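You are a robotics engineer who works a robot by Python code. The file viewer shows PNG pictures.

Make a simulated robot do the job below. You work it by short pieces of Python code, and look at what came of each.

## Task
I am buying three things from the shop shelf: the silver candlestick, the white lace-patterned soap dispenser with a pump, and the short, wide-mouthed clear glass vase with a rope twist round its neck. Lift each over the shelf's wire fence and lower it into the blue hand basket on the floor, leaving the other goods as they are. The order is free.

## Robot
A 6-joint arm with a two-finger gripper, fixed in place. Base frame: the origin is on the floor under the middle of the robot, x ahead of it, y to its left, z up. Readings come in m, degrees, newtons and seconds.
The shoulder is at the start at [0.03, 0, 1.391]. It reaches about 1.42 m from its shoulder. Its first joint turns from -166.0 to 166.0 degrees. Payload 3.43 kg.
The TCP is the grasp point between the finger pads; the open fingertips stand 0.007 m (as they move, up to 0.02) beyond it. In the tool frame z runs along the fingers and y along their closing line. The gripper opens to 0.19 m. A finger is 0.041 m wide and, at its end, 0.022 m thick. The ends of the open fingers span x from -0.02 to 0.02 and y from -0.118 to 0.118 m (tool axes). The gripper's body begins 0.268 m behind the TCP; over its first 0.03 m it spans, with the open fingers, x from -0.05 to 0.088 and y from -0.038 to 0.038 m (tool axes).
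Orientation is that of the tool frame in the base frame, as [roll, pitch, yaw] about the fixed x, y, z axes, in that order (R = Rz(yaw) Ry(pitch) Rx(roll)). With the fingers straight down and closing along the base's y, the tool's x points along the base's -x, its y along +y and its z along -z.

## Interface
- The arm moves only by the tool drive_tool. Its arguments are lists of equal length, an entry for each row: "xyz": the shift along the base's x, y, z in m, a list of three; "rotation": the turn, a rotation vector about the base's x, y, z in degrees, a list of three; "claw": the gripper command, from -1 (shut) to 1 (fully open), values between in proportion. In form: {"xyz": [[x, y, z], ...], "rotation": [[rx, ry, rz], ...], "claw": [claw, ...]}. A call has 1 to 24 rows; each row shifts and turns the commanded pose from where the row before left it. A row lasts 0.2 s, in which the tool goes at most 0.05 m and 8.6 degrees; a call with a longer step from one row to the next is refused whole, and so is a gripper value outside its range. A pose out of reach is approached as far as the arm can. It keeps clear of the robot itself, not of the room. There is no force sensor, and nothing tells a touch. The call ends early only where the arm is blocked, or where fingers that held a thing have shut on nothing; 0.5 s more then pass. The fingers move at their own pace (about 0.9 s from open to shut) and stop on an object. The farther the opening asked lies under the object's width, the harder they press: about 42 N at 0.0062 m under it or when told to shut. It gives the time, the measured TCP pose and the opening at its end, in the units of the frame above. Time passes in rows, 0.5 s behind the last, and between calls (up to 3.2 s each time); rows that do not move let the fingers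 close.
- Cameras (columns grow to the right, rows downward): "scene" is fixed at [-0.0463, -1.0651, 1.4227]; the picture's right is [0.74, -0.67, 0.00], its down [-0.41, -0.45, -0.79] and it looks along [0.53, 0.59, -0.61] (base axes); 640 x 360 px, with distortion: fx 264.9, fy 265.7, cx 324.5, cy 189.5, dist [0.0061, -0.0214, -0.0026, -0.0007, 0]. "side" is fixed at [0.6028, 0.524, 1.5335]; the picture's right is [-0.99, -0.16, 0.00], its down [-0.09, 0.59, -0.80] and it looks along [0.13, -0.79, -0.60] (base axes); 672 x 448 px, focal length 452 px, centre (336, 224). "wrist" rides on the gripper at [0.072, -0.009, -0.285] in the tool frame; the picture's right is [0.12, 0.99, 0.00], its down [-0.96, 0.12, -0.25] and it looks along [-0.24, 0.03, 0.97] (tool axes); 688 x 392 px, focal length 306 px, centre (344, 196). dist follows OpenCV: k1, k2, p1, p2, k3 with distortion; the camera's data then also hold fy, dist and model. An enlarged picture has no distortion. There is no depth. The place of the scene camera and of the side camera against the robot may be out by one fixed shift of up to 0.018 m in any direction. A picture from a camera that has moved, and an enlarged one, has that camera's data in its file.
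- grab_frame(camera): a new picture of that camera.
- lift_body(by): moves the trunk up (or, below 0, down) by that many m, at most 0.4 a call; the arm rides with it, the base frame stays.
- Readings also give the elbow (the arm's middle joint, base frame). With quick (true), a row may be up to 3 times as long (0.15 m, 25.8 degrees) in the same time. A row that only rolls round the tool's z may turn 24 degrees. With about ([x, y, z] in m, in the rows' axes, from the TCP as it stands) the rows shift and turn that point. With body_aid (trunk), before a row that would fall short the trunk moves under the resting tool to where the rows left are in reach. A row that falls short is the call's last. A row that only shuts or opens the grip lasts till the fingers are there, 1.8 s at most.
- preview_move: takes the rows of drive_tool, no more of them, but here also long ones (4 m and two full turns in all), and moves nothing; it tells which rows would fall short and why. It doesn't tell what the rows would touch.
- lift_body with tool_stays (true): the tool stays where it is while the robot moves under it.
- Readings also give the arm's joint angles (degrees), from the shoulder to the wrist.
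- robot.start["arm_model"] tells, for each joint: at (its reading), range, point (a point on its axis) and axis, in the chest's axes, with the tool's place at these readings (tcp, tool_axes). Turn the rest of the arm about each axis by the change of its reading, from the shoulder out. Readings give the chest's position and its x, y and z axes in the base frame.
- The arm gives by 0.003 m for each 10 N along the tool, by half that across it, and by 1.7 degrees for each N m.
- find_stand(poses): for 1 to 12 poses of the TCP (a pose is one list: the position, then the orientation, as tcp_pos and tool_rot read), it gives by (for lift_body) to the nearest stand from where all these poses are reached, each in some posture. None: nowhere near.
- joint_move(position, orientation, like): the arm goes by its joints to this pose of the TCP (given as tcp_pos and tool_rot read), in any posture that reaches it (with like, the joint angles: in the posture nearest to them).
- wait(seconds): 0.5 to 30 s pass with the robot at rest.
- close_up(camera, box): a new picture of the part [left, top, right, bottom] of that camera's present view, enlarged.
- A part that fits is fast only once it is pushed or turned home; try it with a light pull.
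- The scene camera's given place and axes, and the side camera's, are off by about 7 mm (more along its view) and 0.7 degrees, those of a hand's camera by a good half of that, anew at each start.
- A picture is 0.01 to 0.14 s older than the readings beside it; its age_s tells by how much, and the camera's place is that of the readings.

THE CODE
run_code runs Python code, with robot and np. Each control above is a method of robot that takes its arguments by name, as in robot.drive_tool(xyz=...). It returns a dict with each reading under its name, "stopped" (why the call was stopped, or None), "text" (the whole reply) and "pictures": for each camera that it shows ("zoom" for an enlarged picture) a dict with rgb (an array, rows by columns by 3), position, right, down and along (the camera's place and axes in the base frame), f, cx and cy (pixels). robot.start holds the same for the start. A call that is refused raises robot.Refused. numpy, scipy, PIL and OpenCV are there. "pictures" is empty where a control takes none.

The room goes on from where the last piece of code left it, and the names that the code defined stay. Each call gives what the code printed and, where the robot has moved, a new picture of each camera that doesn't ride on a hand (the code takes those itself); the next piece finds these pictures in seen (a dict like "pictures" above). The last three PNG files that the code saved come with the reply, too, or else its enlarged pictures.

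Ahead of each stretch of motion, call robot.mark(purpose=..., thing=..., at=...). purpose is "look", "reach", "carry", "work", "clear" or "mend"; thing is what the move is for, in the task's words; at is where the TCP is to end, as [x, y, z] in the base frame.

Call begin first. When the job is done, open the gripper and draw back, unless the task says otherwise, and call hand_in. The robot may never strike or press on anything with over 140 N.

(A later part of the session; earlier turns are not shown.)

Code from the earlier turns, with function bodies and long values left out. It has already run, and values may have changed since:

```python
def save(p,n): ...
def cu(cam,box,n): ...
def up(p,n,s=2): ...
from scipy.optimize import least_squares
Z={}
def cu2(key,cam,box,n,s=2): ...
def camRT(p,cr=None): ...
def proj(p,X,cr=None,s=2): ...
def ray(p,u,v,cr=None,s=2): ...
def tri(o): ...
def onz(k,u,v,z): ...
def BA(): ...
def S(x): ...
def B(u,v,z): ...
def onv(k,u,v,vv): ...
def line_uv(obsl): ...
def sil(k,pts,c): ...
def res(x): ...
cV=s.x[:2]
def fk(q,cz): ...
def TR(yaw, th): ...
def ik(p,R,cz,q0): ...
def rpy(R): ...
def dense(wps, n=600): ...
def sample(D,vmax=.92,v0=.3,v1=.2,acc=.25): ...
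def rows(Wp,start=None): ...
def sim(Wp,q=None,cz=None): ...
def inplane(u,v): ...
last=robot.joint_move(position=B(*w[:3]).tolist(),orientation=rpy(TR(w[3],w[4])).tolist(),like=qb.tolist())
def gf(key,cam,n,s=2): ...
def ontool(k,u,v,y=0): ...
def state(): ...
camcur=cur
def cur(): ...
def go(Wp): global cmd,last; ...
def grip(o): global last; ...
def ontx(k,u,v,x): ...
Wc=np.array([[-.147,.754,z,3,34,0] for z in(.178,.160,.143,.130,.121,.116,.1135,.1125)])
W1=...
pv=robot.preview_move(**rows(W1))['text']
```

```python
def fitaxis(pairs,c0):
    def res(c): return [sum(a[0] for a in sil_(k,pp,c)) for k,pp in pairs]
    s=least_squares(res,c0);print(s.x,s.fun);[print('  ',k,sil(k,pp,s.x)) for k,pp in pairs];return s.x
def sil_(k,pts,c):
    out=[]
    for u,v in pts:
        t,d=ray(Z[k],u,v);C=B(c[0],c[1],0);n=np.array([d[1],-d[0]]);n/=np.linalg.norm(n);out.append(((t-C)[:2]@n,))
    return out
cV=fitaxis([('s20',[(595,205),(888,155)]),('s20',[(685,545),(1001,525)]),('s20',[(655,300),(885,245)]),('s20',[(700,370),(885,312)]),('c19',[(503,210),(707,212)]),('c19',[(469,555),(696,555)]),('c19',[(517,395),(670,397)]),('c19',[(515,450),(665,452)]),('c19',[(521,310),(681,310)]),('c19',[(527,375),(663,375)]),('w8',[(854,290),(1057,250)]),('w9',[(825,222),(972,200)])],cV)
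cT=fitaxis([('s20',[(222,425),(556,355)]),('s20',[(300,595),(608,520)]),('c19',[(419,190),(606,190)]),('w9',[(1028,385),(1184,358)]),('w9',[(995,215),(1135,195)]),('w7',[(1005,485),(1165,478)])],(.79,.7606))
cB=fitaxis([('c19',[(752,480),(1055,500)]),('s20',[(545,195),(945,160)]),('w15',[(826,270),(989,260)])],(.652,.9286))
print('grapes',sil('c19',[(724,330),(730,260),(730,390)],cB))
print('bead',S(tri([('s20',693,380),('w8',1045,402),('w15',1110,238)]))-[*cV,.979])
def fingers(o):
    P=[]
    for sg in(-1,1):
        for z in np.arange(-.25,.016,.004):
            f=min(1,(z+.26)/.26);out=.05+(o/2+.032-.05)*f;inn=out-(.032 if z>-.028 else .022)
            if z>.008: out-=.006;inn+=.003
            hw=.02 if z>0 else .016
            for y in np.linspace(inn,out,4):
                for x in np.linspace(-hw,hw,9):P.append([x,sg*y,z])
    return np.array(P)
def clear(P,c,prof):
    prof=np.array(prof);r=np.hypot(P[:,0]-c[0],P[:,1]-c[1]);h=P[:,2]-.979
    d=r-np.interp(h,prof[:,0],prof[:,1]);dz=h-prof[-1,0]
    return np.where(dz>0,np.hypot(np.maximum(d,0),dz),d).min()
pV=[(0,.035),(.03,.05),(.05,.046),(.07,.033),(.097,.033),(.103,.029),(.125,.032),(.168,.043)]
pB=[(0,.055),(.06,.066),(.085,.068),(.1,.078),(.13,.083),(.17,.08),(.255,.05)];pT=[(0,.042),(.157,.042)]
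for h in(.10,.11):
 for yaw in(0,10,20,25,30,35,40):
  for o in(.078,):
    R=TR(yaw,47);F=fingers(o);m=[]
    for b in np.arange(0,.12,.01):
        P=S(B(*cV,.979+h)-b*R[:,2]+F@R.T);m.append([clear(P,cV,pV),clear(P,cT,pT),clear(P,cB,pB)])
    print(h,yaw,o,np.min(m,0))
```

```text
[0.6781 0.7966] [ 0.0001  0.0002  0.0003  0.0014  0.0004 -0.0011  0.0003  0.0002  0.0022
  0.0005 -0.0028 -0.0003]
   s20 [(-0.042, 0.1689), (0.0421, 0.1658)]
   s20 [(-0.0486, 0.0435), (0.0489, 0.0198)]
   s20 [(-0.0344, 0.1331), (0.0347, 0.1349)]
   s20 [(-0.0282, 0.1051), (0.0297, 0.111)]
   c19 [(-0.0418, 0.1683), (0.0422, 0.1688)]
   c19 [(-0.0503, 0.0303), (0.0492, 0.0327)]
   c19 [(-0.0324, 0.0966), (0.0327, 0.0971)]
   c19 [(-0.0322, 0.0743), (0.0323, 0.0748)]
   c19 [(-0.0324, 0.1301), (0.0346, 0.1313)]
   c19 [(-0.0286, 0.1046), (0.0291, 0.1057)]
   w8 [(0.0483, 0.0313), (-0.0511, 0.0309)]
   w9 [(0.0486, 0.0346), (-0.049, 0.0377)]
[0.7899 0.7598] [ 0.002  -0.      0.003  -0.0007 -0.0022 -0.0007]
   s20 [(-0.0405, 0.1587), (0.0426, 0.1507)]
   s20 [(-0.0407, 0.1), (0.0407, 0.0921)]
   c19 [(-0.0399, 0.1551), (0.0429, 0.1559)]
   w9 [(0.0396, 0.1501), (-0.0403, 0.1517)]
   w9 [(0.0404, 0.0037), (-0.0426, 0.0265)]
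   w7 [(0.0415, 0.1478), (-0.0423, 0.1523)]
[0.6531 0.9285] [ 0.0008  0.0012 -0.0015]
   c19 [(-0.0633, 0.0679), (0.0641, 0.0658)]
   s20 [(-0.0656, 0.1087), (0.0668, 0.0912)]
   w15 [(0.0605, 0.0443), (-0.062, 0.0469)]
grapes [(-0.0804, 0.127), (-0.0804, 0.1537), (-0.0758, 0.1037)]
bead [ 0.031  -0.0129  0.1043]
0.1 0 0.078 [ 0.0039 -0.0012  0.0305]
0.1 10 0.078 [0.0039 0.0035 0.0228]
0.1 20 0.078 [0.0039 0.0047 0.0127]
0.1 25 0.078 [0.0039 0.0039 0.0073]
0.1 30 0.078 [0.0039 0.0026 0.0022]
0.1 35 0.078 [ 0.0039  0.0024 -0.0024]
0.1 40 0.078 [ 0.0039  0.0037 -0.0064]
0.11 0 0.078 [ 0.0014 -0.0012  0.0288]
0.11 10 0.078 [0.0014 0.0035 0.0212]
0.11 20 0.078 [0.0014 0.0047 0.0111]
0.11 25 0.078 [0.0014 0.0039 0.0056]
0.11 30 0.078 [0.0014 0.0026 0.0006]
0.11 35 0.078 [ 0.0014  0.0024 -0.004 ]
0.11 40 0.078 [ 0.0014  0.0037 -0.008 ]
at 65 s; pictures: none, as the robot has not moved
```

```python
RV=TR(18,47);gV=B(*cV,1.079);pre=S(gV-.10*RV[:,2]);print(pre)
robot.mark(purpose='reach',thing='short clear glass vase with a rope twist',at=gV.round(3).tolist())
W2=sample(dense([[*state(),.078],[-.08,.72,.96,-21,45,.078],[.05,.675,1.09,-17,46,.078],[.25,.645,1.16,-5,47,.078],[.48,.65,1.18,10,47,.078],[.61,.68,1.175,16.5,47,.078],[*pre,18,47,.078]]),vmax=.98,v0=.55,v1=.18,acc=.22)
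sim(W2);pv=robot.preview_move(**rows(W2[:24]))['text'];print(len(W2),pv)
F=fingers(.078)
print([np.round([clear(S(B(*w[:3])+F@TR(*w[3:5]).T),c,p_) for c,p_ in((cV,pV),(cT,pT))],3) for w in W2[-6:]])
```

```text
[0.657  0.7318 1.1521]
[ -0.141   0.738   0.831 -21.     44.183   0.078] [ 52.  30.   0. 140.  17. -36.  -4.] 0.0 upper gap 0.323
[ -0.126   0.734   0.872 -21.     44.427   0.078] [ 50.  24.   0. 140.  22. -30.  -8.] 0.0 upper gap 0.293
[ -0.106   0.728   0.916 -21.     44.702   0.078] [ 48.  19.   0. 139.  32. -25. -17.] 0.0 upper gap 0.263
[ -0.082   0.721   0.957 -21.     44.98    0.078] [ 45.  14.   0. 138.  47. -21. -30.] 0.0 upper gap 0.234
[ -0.054   0.711   0.996 -20.668  45.249   0.078] [ 41.   9.   0. 136.  67. -18. -48.] 0.0 upper gap 0.209
[ -0.023   0.699   1.031 -19.774  45.5     0.078] [ 37.   5.   0. 135.  87. -19. -67.] 0.0 upper gap 0.187
[  0.011   0.686   1.063 -18.514  45.746   0.078] [ 33.   2.   0. 133. 103. -21. -82.] 0.0 upper gap 0.167
[  0.05    0.675   1.09  -17.004  45.999   0.078] [ 28.  -1.   0. 131. 114. -25. -91.] 0.0 upper gap 0.155
[  0.092   0.666   1.112 -14.979  46.285   0.078] [ 23.  -2.   0. 129. 121. -29. -96.] 0.0 upper gap 0.156
[  0.136   0.657   1.13  -12.362  46.578   0.078] [ 19.  -3.   0. 127. 125. -32. -99.] 0.0 upper gap 0.162
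[ 0.182  0.65   1.145 -9.413 46.828  0.078] [  14.   -3.    0.  125.  128.  -34. -102.] 0.0 upper gap 0.160
[ 0.229  0.646  1.156 -6.337 46.981  0.078] [  10.   -2.    0.  122.  130.  -36. -104.] 0.0 upper gap 0.157
[ 0.277  0.645  1.164 -3.275 47.     0.078] [   6.   -1.    0.  119.  131.  -37. -105.] 0.0 upper gap 0.155
[ 0.325  0.646  1.17  -0.04  47.     0.078] [   3.    1.    0.  116.  132.  -38. -106.] 0.0 upper gap 0.152
[ 0.373  0.646  1.175  3.26  47.     0.078] [   1.    3.    0.  113.  133.  -38. -108.] 0.0 upper gap 0.146
[ 0.422  0.648  1.178  6.474 47.     0.078] [  -2.    5.    0.  110.  135.  -38. -110.] 0.0 upper gap 0.141
[ 0.47   0.65   1.18   9.449 47.     0.078] [  -4.    8.    0.  107.  136.  -39. -112.] 0.0 upper gap 0.136
[ 0.519  0.654  1.18  12.121 47.     0.078] [  -6.   11.    0.  103.  137.  -39. -114.] 0.0 upper gap 0.131
[ 0.566  0.664  1.178 14.568 47.     0.078] [  -7.   14.    0.   98.  139.  -39. -116.] 0.0 upper gap 0.123
[ 0.609  0.68   1.175 16.475 47.     0.078] [  -8.   18.    0.   93.  140.  -39. -119.] 0.0 upper gap 0.111
[ 0.636  0.702  1.166 17.421 47.     0.078] [  -7.   22.    0.   89.  142.  -39. -121.] 0.0 upper gap 0.100
[ 0.65   0.72   1.157 17.837 47.     0.078] [  -7.   24.    0.   86.  143.  -38. -123.] 0.0 upper gap 0.086
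[ 0.657  0.732  1.152 18.    47.     0.078] [  -6.   25.    0.   85.  143.  -38. -124.] 0.0 upper gap 0.075
23 every row is in reach
[array([0.123, 0.188]), array([0.096, 0.144]), array([0.072, 0.102]), array([0.048, 0.068]), array([0.029, 0.045]), array([0.02 , 0.033])]
at 65 s; pictures: scene, side
```

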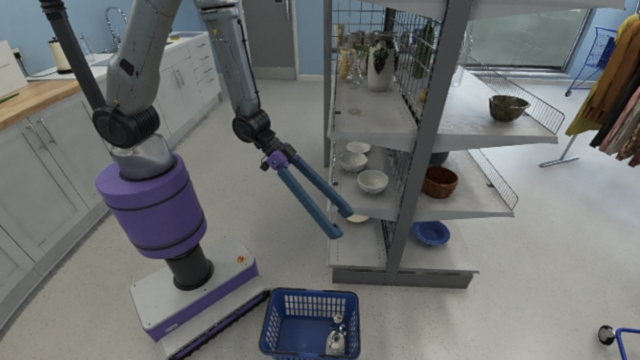

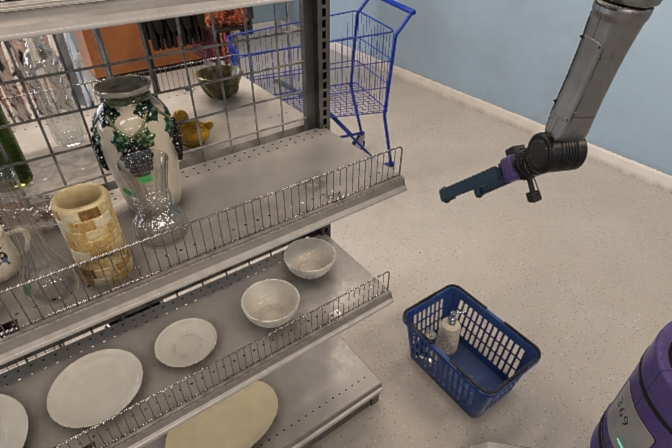

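```python
go(W2);print(S(camcur()[0]))
cu2('w20','wrist',[230,80,500,270],'a.png');cu2('s21','side',[30,100,270,290],'b.png');cu2('c21','scene',[305,35,412,95],'c.png')
```

```text
time: 71.1
tcp_pos: [0.9815, -0.054, 1.1507]
tool_rot: [180.0, 43.1, 153.4]
opening: 0.0796
joint angles: [-5.9, 25.0, 0.0, 84.9, 143.3, -37.7, -124.5]
elbow: [0.3079, 0.0273, 1.5597]
joints allow a turn about the tool's z of: [290.0, -50.0]
trunk travel left (down, up): [-0.038, 0.402]
chest position: [0.0015, -0.0001, 1.0613]
chest axes: [[1.0, 0.0, -0.0007], [0.0, 1.0, 0.0], [0.0007, 0.0, 1.0]]
shelf frame [0.6558 0.7322 1.1507] cmd [0.657  0.7318 1.1521]
[0.656  0.7321 1.1532]
w20 {'f': 632.3, 'cx': 300.7, 'cy': 239.3}
s21 {'f': 1066.0, 'cx': 774.6, 'cy': 292.4}
c21 {'f': 1585.4, 'cx': 116.3, 'cy': 919.4}
at 71 s; pictures: scene, side, a.png, b.png, c.png
```

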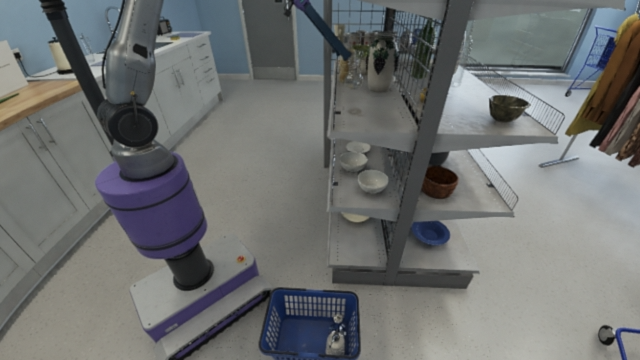

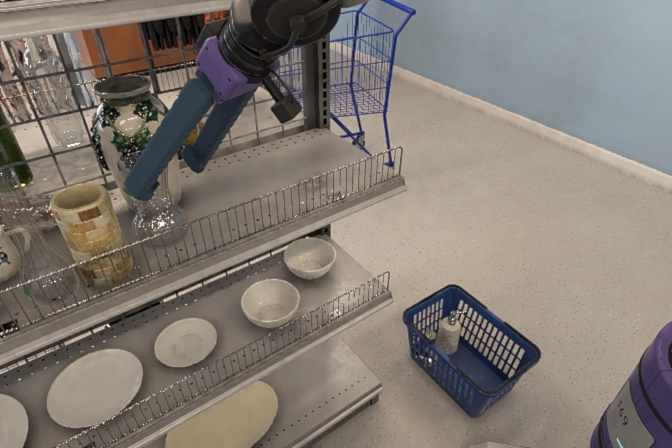

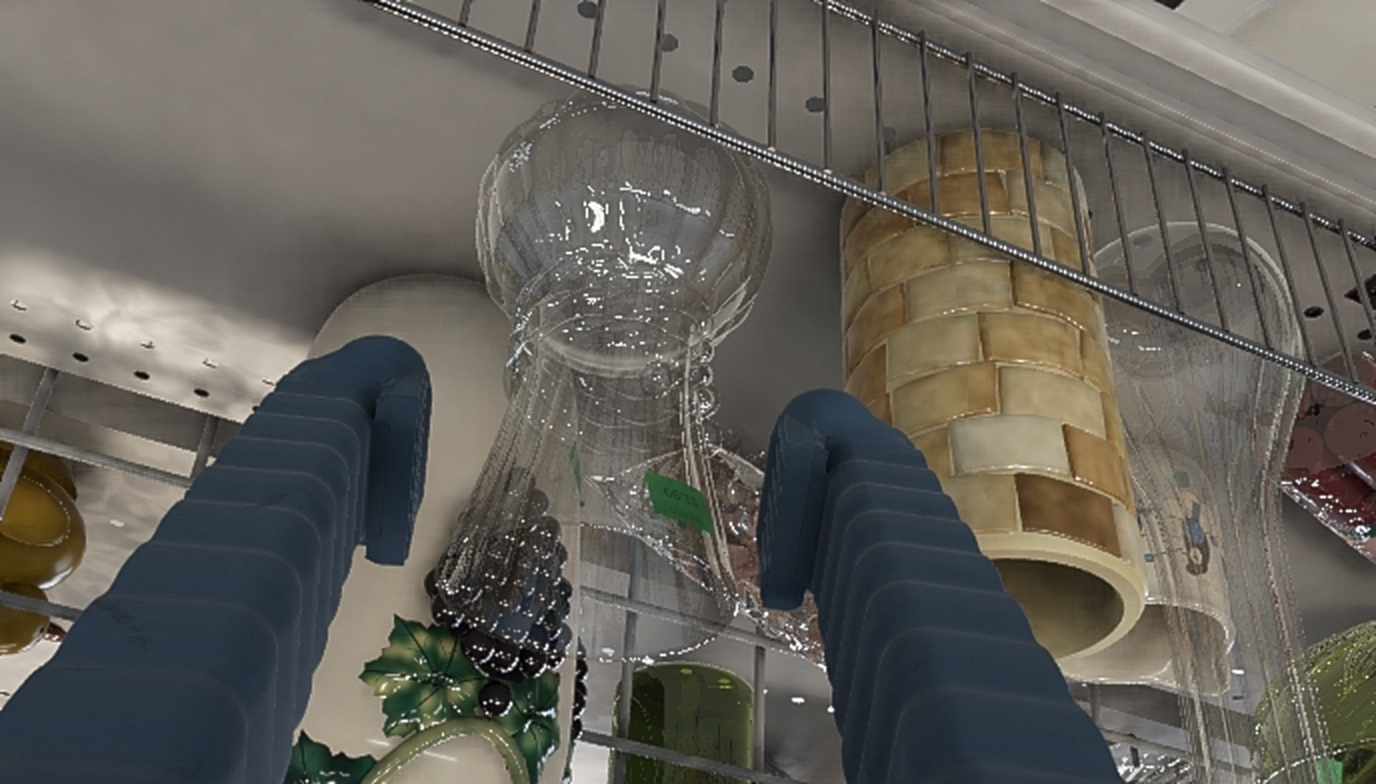

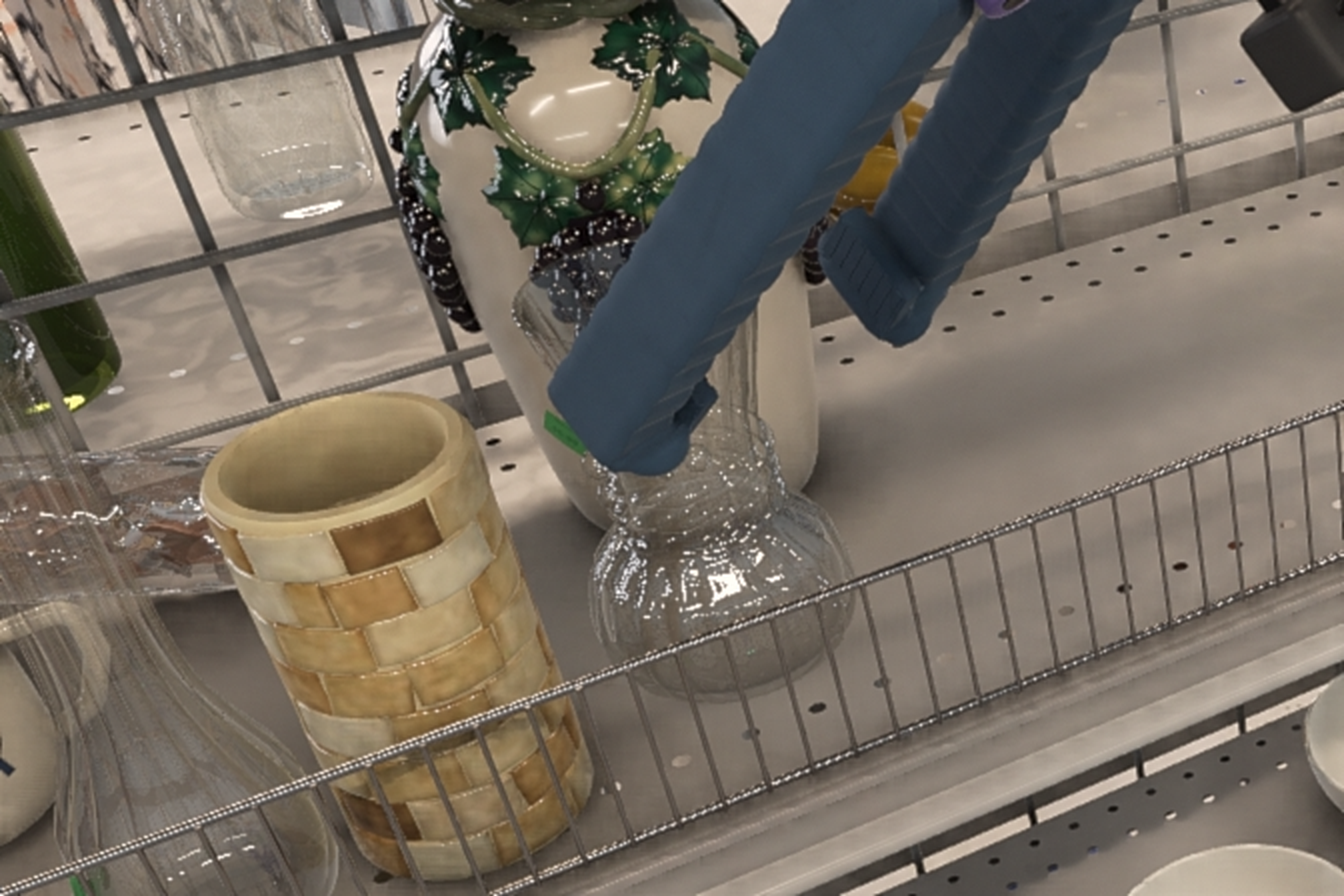

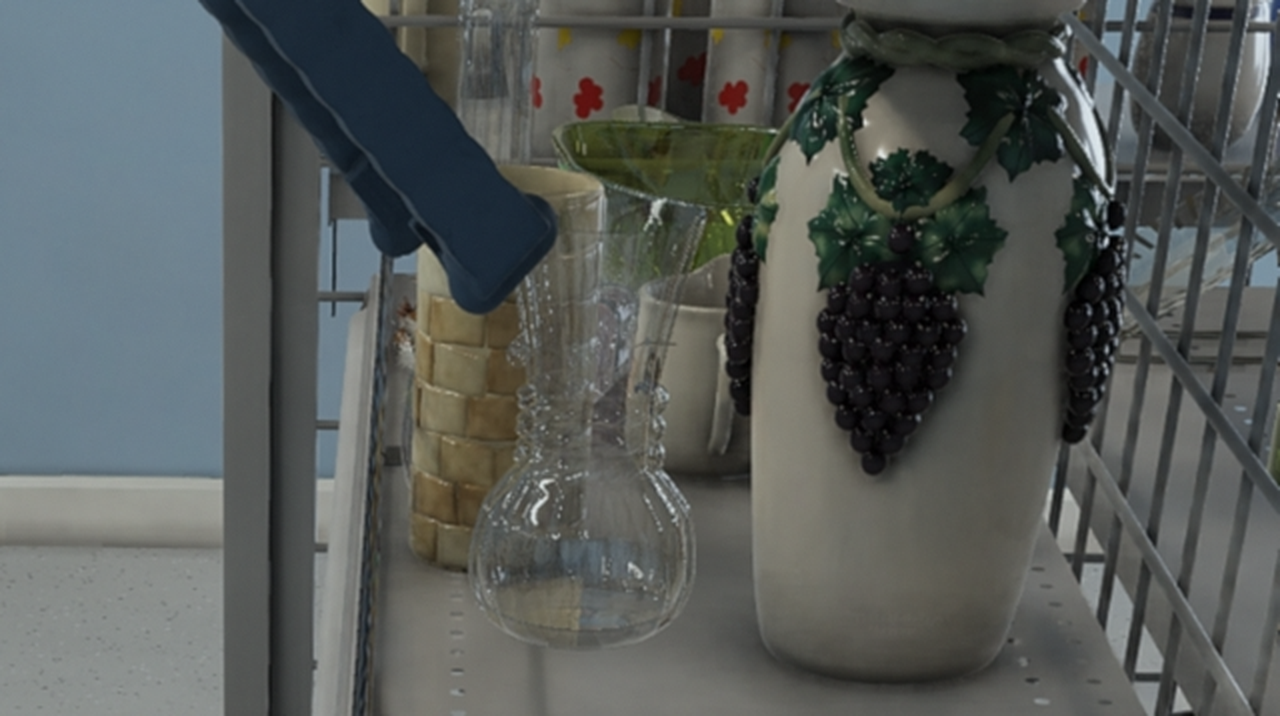

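```python
print(sil('w20',[(476,215),(773,235),(503,378),(722,402),(435,590),(738,605),(511,330),(714,350)],cV),sil('w20',[(840,230),(845,380),(1147,585)],cT))
p,R=camcur()
print('pads',[ontx('w20',u,v,x) for u,v,x in[(404,563,-.015),(762,605,-.015)]])
def ontz(k,u,v,z):
    t,d=ray(Z[k],u,v);t=(t-p)@R;d=d@R;return (t+d*(z-t[2])/d[2]).round(4)
print('pads',[ontz('w20',u,v,.004) for u,v in[(430,440),(765,480)]])
print('vase in tool',(gV-p)@R,'tan',(B(*cT,1.079)-p)@R)
```

```text
[(0.05, 0.0388), (-0.0493, 0.0346), (0.033, 0.1005), (-0.0346, 0.1018), (0.0425, 0.1757), (-0.0411, 0.1711), (0.0329, 0.0816), (-0.0315, 0.0815)] [(0.0426, 0.0081), (0.0423, 0.075), (-0.039, 0.1567)]
pads [array([-0.015 , -0.0413, -0.0318]), array([-0.015 ,  0.0343, -0.0319])]
pads [array([ 0.0032, -0.0424,  0.004 ]), array([0.0032, 0.0364, 0.004 ])]
vase in tool [ 0.001  -0.      0.1008] tan [0.0009 0.1177 0.1017]
at 71 s; pictures: none, as the robot has not moved
```

```python
g=S(gV+.001*RV[:,1]+.001*RV[:,2]);m=S(gV+.001*RV[:,1]-.06*RV[:,2])
Wa=sample(dense([[*state(),.078],[*m,18,47,.078],[*g,18,47,.078]]),vmax=.4,v0=.2,v1=.1,acc=.1)
sim(Wa[-1:]);go(Wa);print(S(camcur()[0]))
cu2('w21','wrist',[230,50,500,300],'a.png');cu2('s21','side',[30,100,270,290],'b.png');cu2('c21','scene',[305,35,412,95],'c.png')
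```

```text
[ 0.679  0.797  1.078 18.    47.     0.078] [  -3.   33.    0.   80.  141.  -34. -123.] 0.0 upper gap 0.060
time: 73.0
tcp_pos: [1.0429, -0.0839, 1.0779]
tool_rot: [179.9, 43.0, 153.3]
opening: 0.0796
joint angles: [-3.2, 33.0, 0.0, 80.6, 141.9, -33.2, -124.0]
elbow: [0.3816, 0.0192, 1.5151]
joints allow a turn about the tool's z of: [290.0, -50.0]
trunk travel left (down, up): [-0.038, 0.402]
chest position: [0.0003, -0.0, 1.0613]
chest axes: [[1.0, 0.0, -0.001], [0.0, 1.0, -0.0001], [0.001, 0.0001, 1.0]]
shelf frame [0.6781 0.7968 1.0779] cmd [0.6792 0.797  1.0783]
[0.6798 0.7964 1.0798]
w21 {'f': 480.5, 'cx': 311.1, 'cy': 228.9}
s21 {'f': 1066.0, 'cx': 774.6, 'cy': 292.4}
c21 {'f': 1585.4, 'cx': 116.3, 'cy': 919.4}
at 73 s; pictures: scene, side, a.png, b.png, c.png
```

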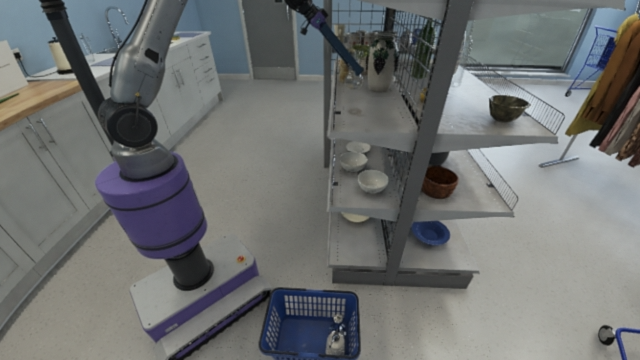

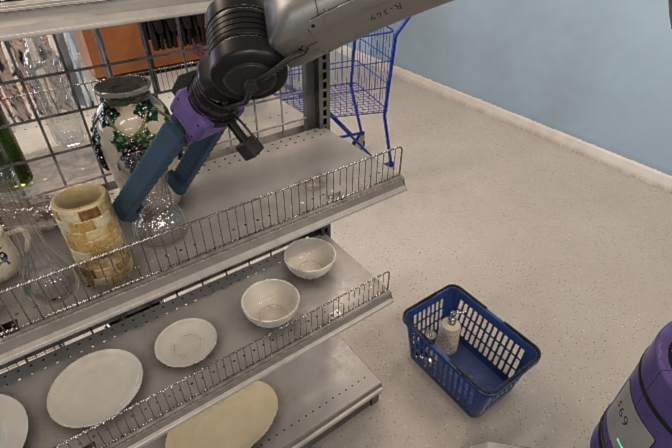

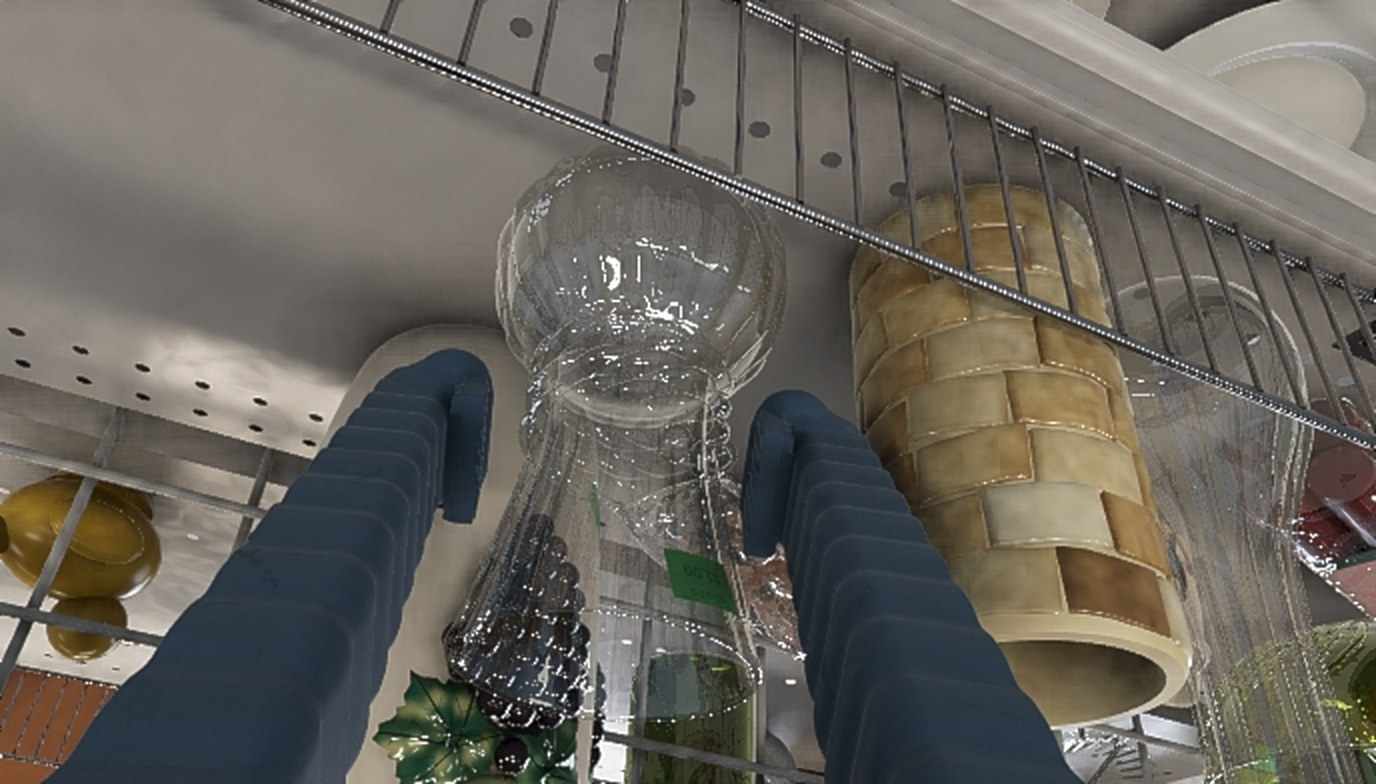

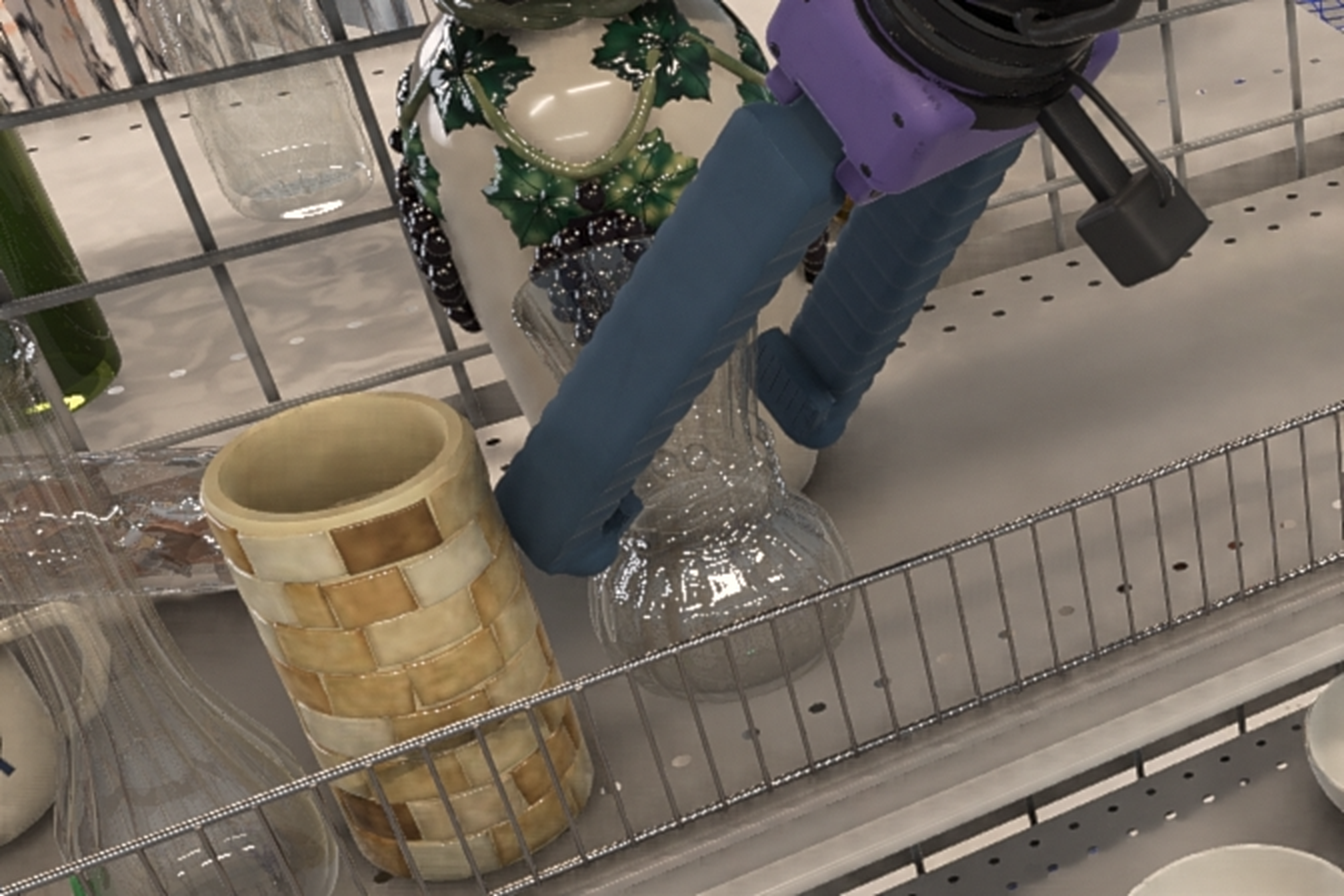

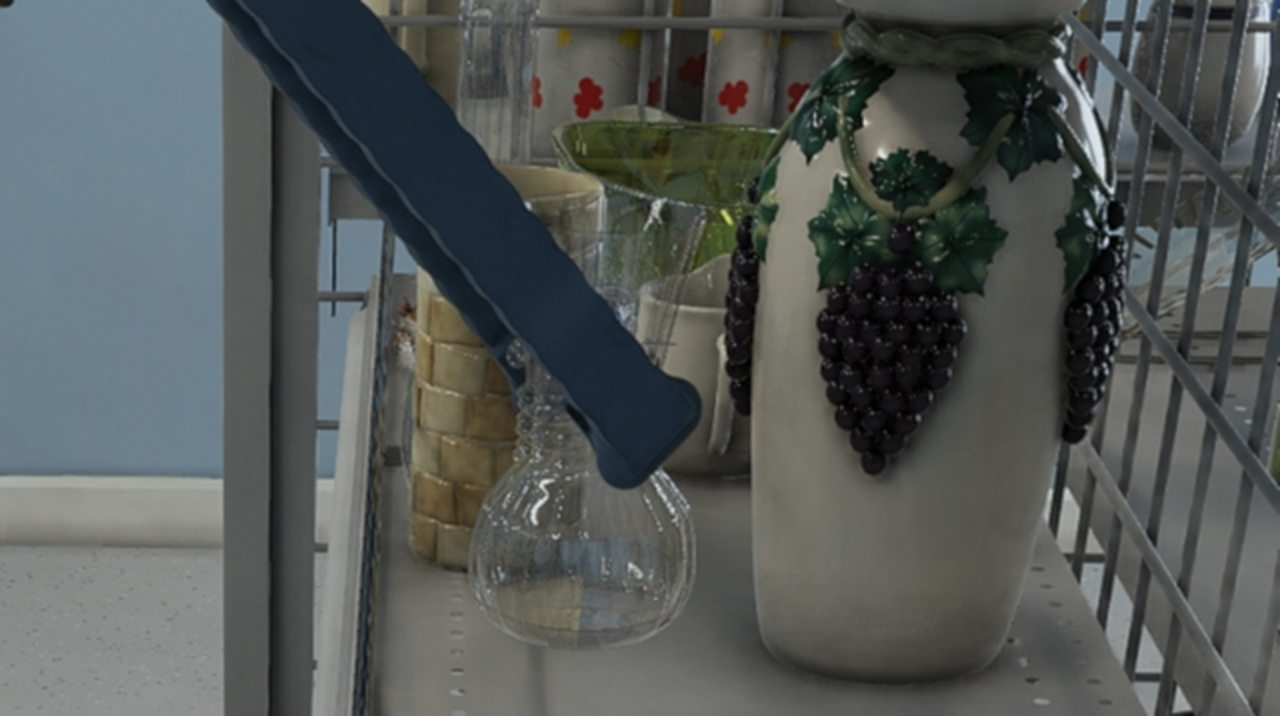

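```python
grip(.045)
if .052<last['opening']<.074:
    robot.mark(purpose='carry',thing='short clear glass vase with a rope twist',at=B(-.2,.625,.104).round(3).tolist())
    s=state();hd=np.array([np.sin(np.radians(18)),np.cos(np.radians(18))]);o=.045
    Wa=sample(dense([[*s,o]]+[[*(np.array(s[:2])-b*hd),s[2]+dz,18,47,o] for b,dz in[(.011,.03),(.019,.075),(.032,.108)]]),vmax=.5,v0=.15,acc=.12)
    sim(Wa);pv=robot.preview_move(**rows(Wa))['text'];print(pv)
    if pv.startswith('every'):go(Wa)
cu2('w22','wrist',[230,50,500,300],'a.png');cu2('s22','side',[30,60,290,290],'b.png');cu2('c22','scene',[295,20,430,100],'c.png')
```

```text
opening 0.0684 None [0.6774 0.7982 1.0791]
[ 0.678  0.793  1.087 18.    47.     0.045] [  -4.   33.    0.   80.  142.  -34. -124.] 0.0 upper gap 0.057
[ 0.677  0.789  1.1   18.    47.     0.045] [  -4.   32.    0.   80.  143.  -35. -125.] 0.0 upper gap 0.052
[ 0.675  0.785  1.118 18.    47.     0.045] [  -4.   31.    0.   79.  144.  -37. -126.] 0.0 upper gap 0.043
[ 0.674  0.781  1.14  18.    47.     0.045] [  -4.   30.    0.   78.  146.  -39. -128.] 0.0 upper gap 0.031
[ 0.673  0.777  1.161 18.    47.     0.045] [  -4.   29.    0.   76.  147.  -41. -130.] 0.0 upper gap 0.030
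[ 0.671  0.771  1.176 18.    47.     0.045] [  -4.   29.    0.   76.  148.  -42. -131.] 0.0 upper gap 0.036
[ 0.669  0.767  1.186 18.    47.     0.045] [  -5.   28.    0.   75.  148.  -43. -131.] 0.0 upper gap 0.037
every row is in reach
time: 75.5
tcp_pos: [1.0157, -0.0711, 1.1858]
tool_rot: [180.0, 43.1, 153.5]
opening: 0.0684
joint angles: [-4.4, 27.6, 0.0, 75.7, 148.7, -42.5, -132.1]
elbow: [0.3345, 0.0245, 1.5462]
joints allow a turn about the tool's z of: [300.0, -40.0]
trunk travel left (down, up): [-0.038, 0.402]
chest position: [0.0004, -0.0001, 1.0613]
chest axes: [[1.0, 0.0, -0.0011], [0.0, 1.0, -0.0001], [0.0011, 0.0001, 1.0]]
shelf frame [0.6679 0.7685 1.1858] cmd [0.6693 0.7665 1.1863]
w22 {'f': 480.5, 'cx': 311.1, 'cy': 228.9}
s22 {'f': 880.6, 'cx': 654.5, 'cy': 319.4}
c22 {'f': 1190.9, 'cx': 148.5, 'cy': 758.1}
at 76 s; pictures: scene, side, a.png, b.png, c.png
```

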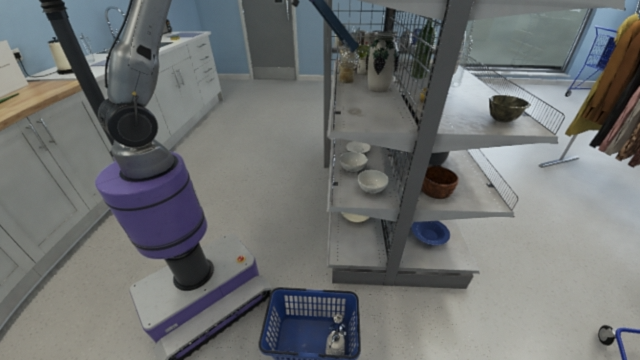

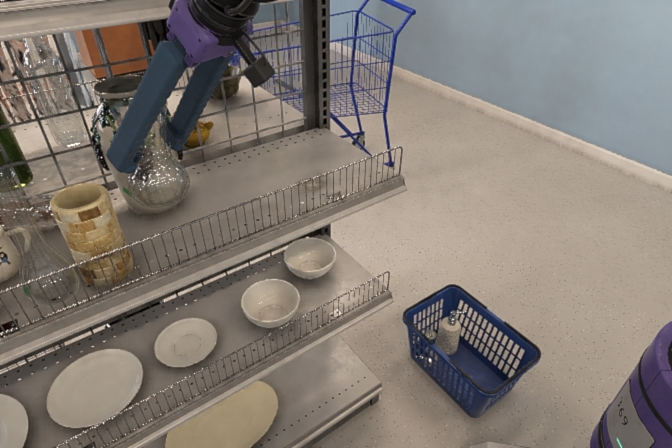

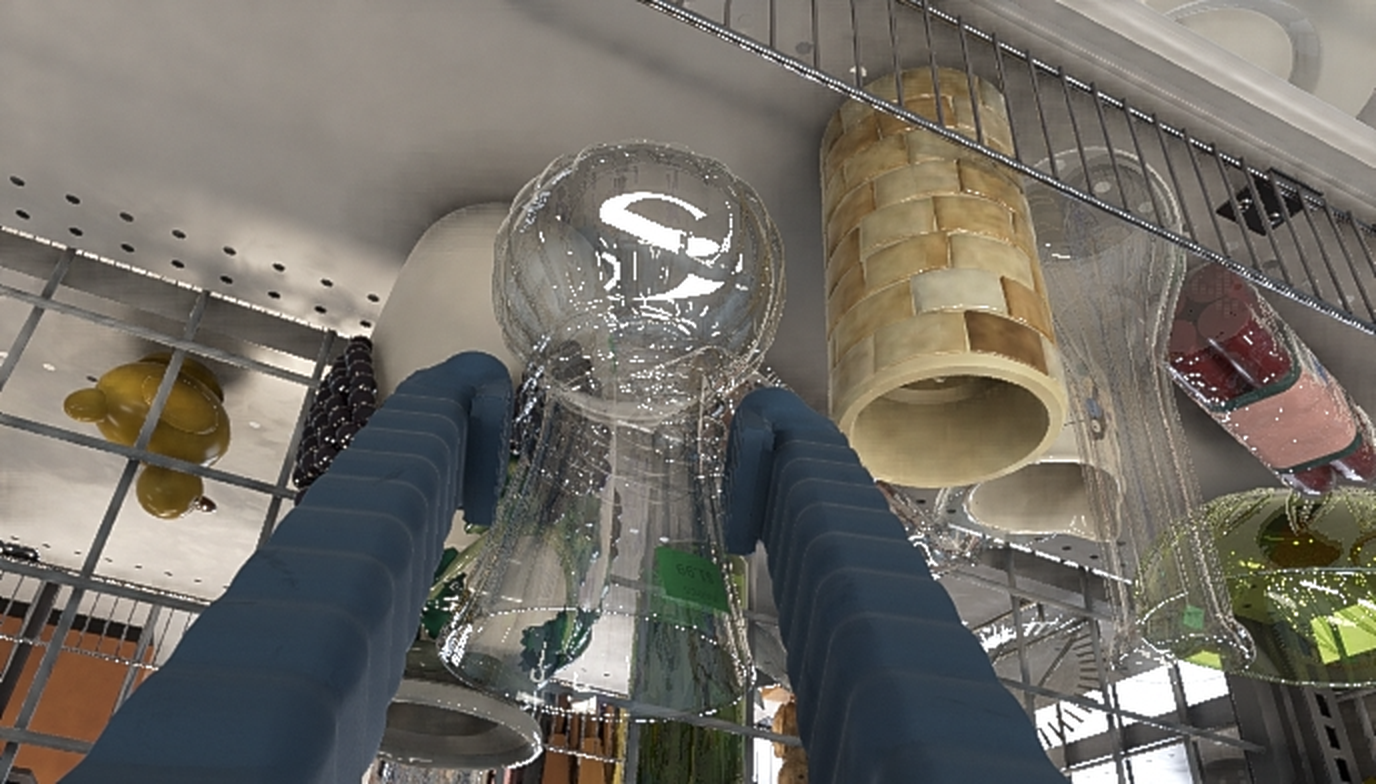

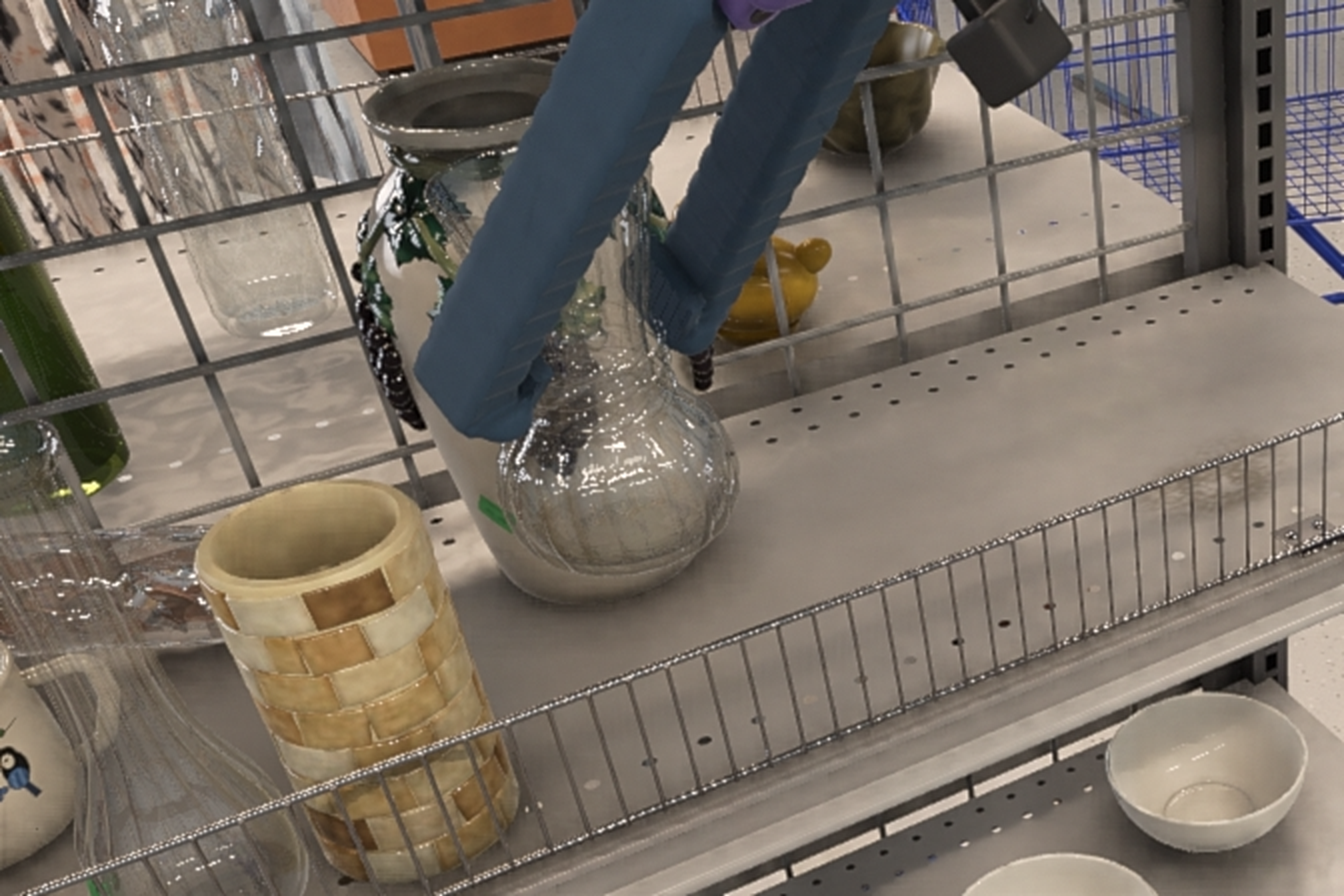

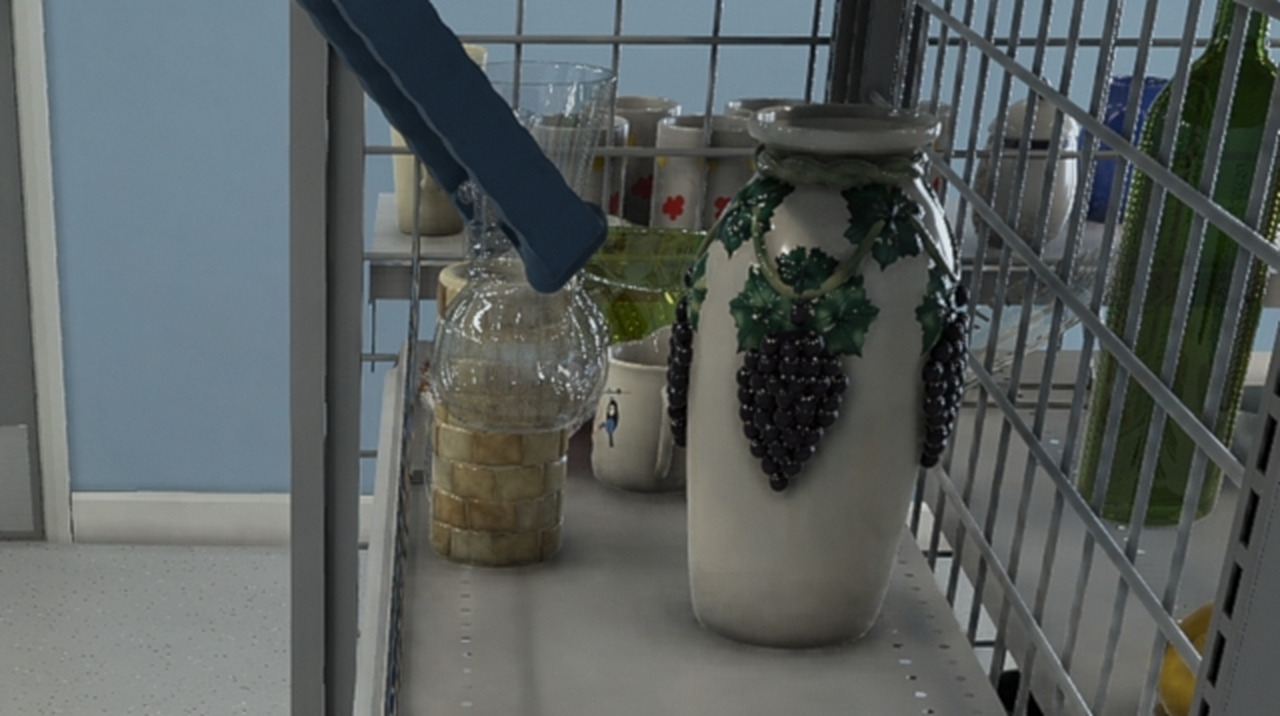

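```python
o=.045
Wc=sample(dense([[*state(),o],[.635,.69,1.198,14,47,o],[.52,.63,1.20,6,47,o],[.22,.605,1.175,-12,47,o],[.03,.665,1.10,-21,47,o],[-.10,.715,.96,-24,47,o],[-.155,.715,.84,-22,47,o]]),vmax=.98,v0=.3,v1=.35,acc=.3)
print(len(Wc));sim(Wc);pv=robot.preview_move(**rows(Wc[:24]))['text'];print(pv)
if pv.startswith('every') and len(Wc)<=24: go(Wc)
cu2('w23','wrist',[230,50,500,300],'a.png');cu2('s23','side',[340,130,600,430],'b.png');cu2('c23','scene',[240,190,400,360],'c.png')
```

```text
24
[ 0.664  0.746  1.19  17.165 47.     0.045] [  -6.   26.    0.   78.  146.  -43. -128.] 0.0 upper gap 0.051
[ 0.651  0.713  1.195 15.584 47.     0.045] [  -8.   23.    0.   82.  144.  -44. -123.] 0.0 upper gap 0.073
[ 0.622  0.677  1.199 12.858 47.     0.045] [ -10.   20.    0.   87.  140.  -46. -117.] 0.0 upper gap 0.100
[ 0.582  0.652  1.2   10.021 47.     0.045] [ -10.   16.    0.   93.  138.  -47. -112.] 0.0 upper gap 0.121
[ 0.538  0.634  1.2    7.173 47.     0.045] [ -10.   12.    0.   98.  136.  -47. -108.] 0.0 upper gap 0.135
[ 0.492  0.626  1.2    4.15  47.     0.045] [  -9.    9.    0.  102.  135.  -48. -105.] 0.0 upper gap 0.144
[ 0.445  0.619  1.198  1.15  47.     0.045] [  -8.    6.    0.  106.  134.  -48. -102.] 0.0 upper gap 0.151
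[ 0.397  0.614  1.195 -1.786 47.     0.045] [  -6.    4.    0.  110.  133.  -48. -100.] 0.0 upper gap 0.157
[ 0.35   0.61   1.191 -4.645 47.     0.045] [ -4.   1.   0. 113. 132. -48. -99.] 0.0 upper gap 0.161
[ 0.303  0.607  1.186 -7.411 47.     0.045] [ -1.  -1.   0. 117. 132. -47. -98.] 0.0 upper gap 0.165
[  0.256   0.605   1.18  -10.06   47.      0.045] [  2.  -3.   0. 120. 131. -46. -97.] 0.0 upper gap 0.168
[  0.209   0.605   1.173 -12.565  47.      0.045] [  6.  -5.   0. 123. 130. -45. -97.] 0.0 upper gap 0.171
[  0.164   0.613   1.162 -14.963  47.      0.045] [ 11.  -6.   0. 125. 129. -42. -98.] 0.0 upper gap 0.171
[  0.121   0.627   1.147 -17.157  47.      0.045] [ 16.  -5.   0. 127. 128. -38. -98.] 0.0 upper gap 0.168
[  0.081   0.644   1.128 -19.074  47.      0.045] [ 22.  -4.   0. 128. 125. -34. -97.] 0.0 upper gap 0.164
[  0.042   0.661   1.107 -20.625  47.      0.045] [ 27.  -2.   0. 129. 122. -30. -95.] 0.0 upper gap 0.152
[  0.004   0.675   1.082 -21.757  47.      0.045] [ 32.   0.   0. 131. 116. -25. -91.] 0.0 upper gap 0.157
[ -0.029   0.691   1.052 -22.713  47.      0.045] [ 37.   3.   0. 132. 106. -21. -83.] 0.0 upper gap 0.172
[ -0.059   0.704   1.018 -23.466  47.      0.045] [ 41.   7.   0. 133.  91. -19. -70.] 0.0 upper gap 0.189
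[ -0.087   0.714   0.98  -23.928  47.      0.045] [ 44.  11.   0. 135.  71. -18. -52.] 0.0 upper gap 0.212
[ -0.112   0.715   0.94  -23.923  47.      0.045] [ 47.  15.   0. 137.  50. -19. -32.] 0.0 upper gap 0.241
[ -0.133   0.715   0.898 -23.358  47.      0.045] [ 50.  20.   0. 138.  32. -23. -17.] 0.0 upper gap 0.273
[ -0.147   0.715   0.863 -22.593  47.      0.045] [ 53.  24.   0. 140.  22. -27.  -9.] 0.0 upper gap 0.301
[ -0.155   0.715   0.84  -22.     47.      0.045] [ 54.  27.   0. 140.  17. -30.  -6.] 0.0 upper gap 0.320
every row is in reach
time: 81.0
tcp_pos: [0.3947, -0.6167, 0.8403]
tool_rot: [179.9, 42.9, 113.5]
opening: 0.0679
joint angles: [55.0, 26.3, 0.0, 140.4, 15.7, -30.1, -5.1]
elbow: [0.1969, -0.2388, 1.5526]
joints allow a turn about the tool's z of: [170.0, -160.0]
trunk travel left (down, up): [-0.038, 0.402]
chest position: [-0.0001, -0.0003, 1.0613]
chest axes: [[1.0, 0.0, -0.0006], [0.0, 1.0, 0.0001], [0.0006, -0.0001, 1.0]]
shelf frame [-0.157   0.7152  0.8403] cmd [-0.155  0.715  0.84 ]
w23 {'f': 480.5, 'cx': 311.1, 'cy': 228.9}
s23 {'f': 675.2, 'cx': 170.2, 'cy': 140.4}
c23 {'f': 555.7, 'cx': 329.2, 'cy': -1.1}
at 81 s; pictures: scene, side, a.png, b.png, c.png
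```

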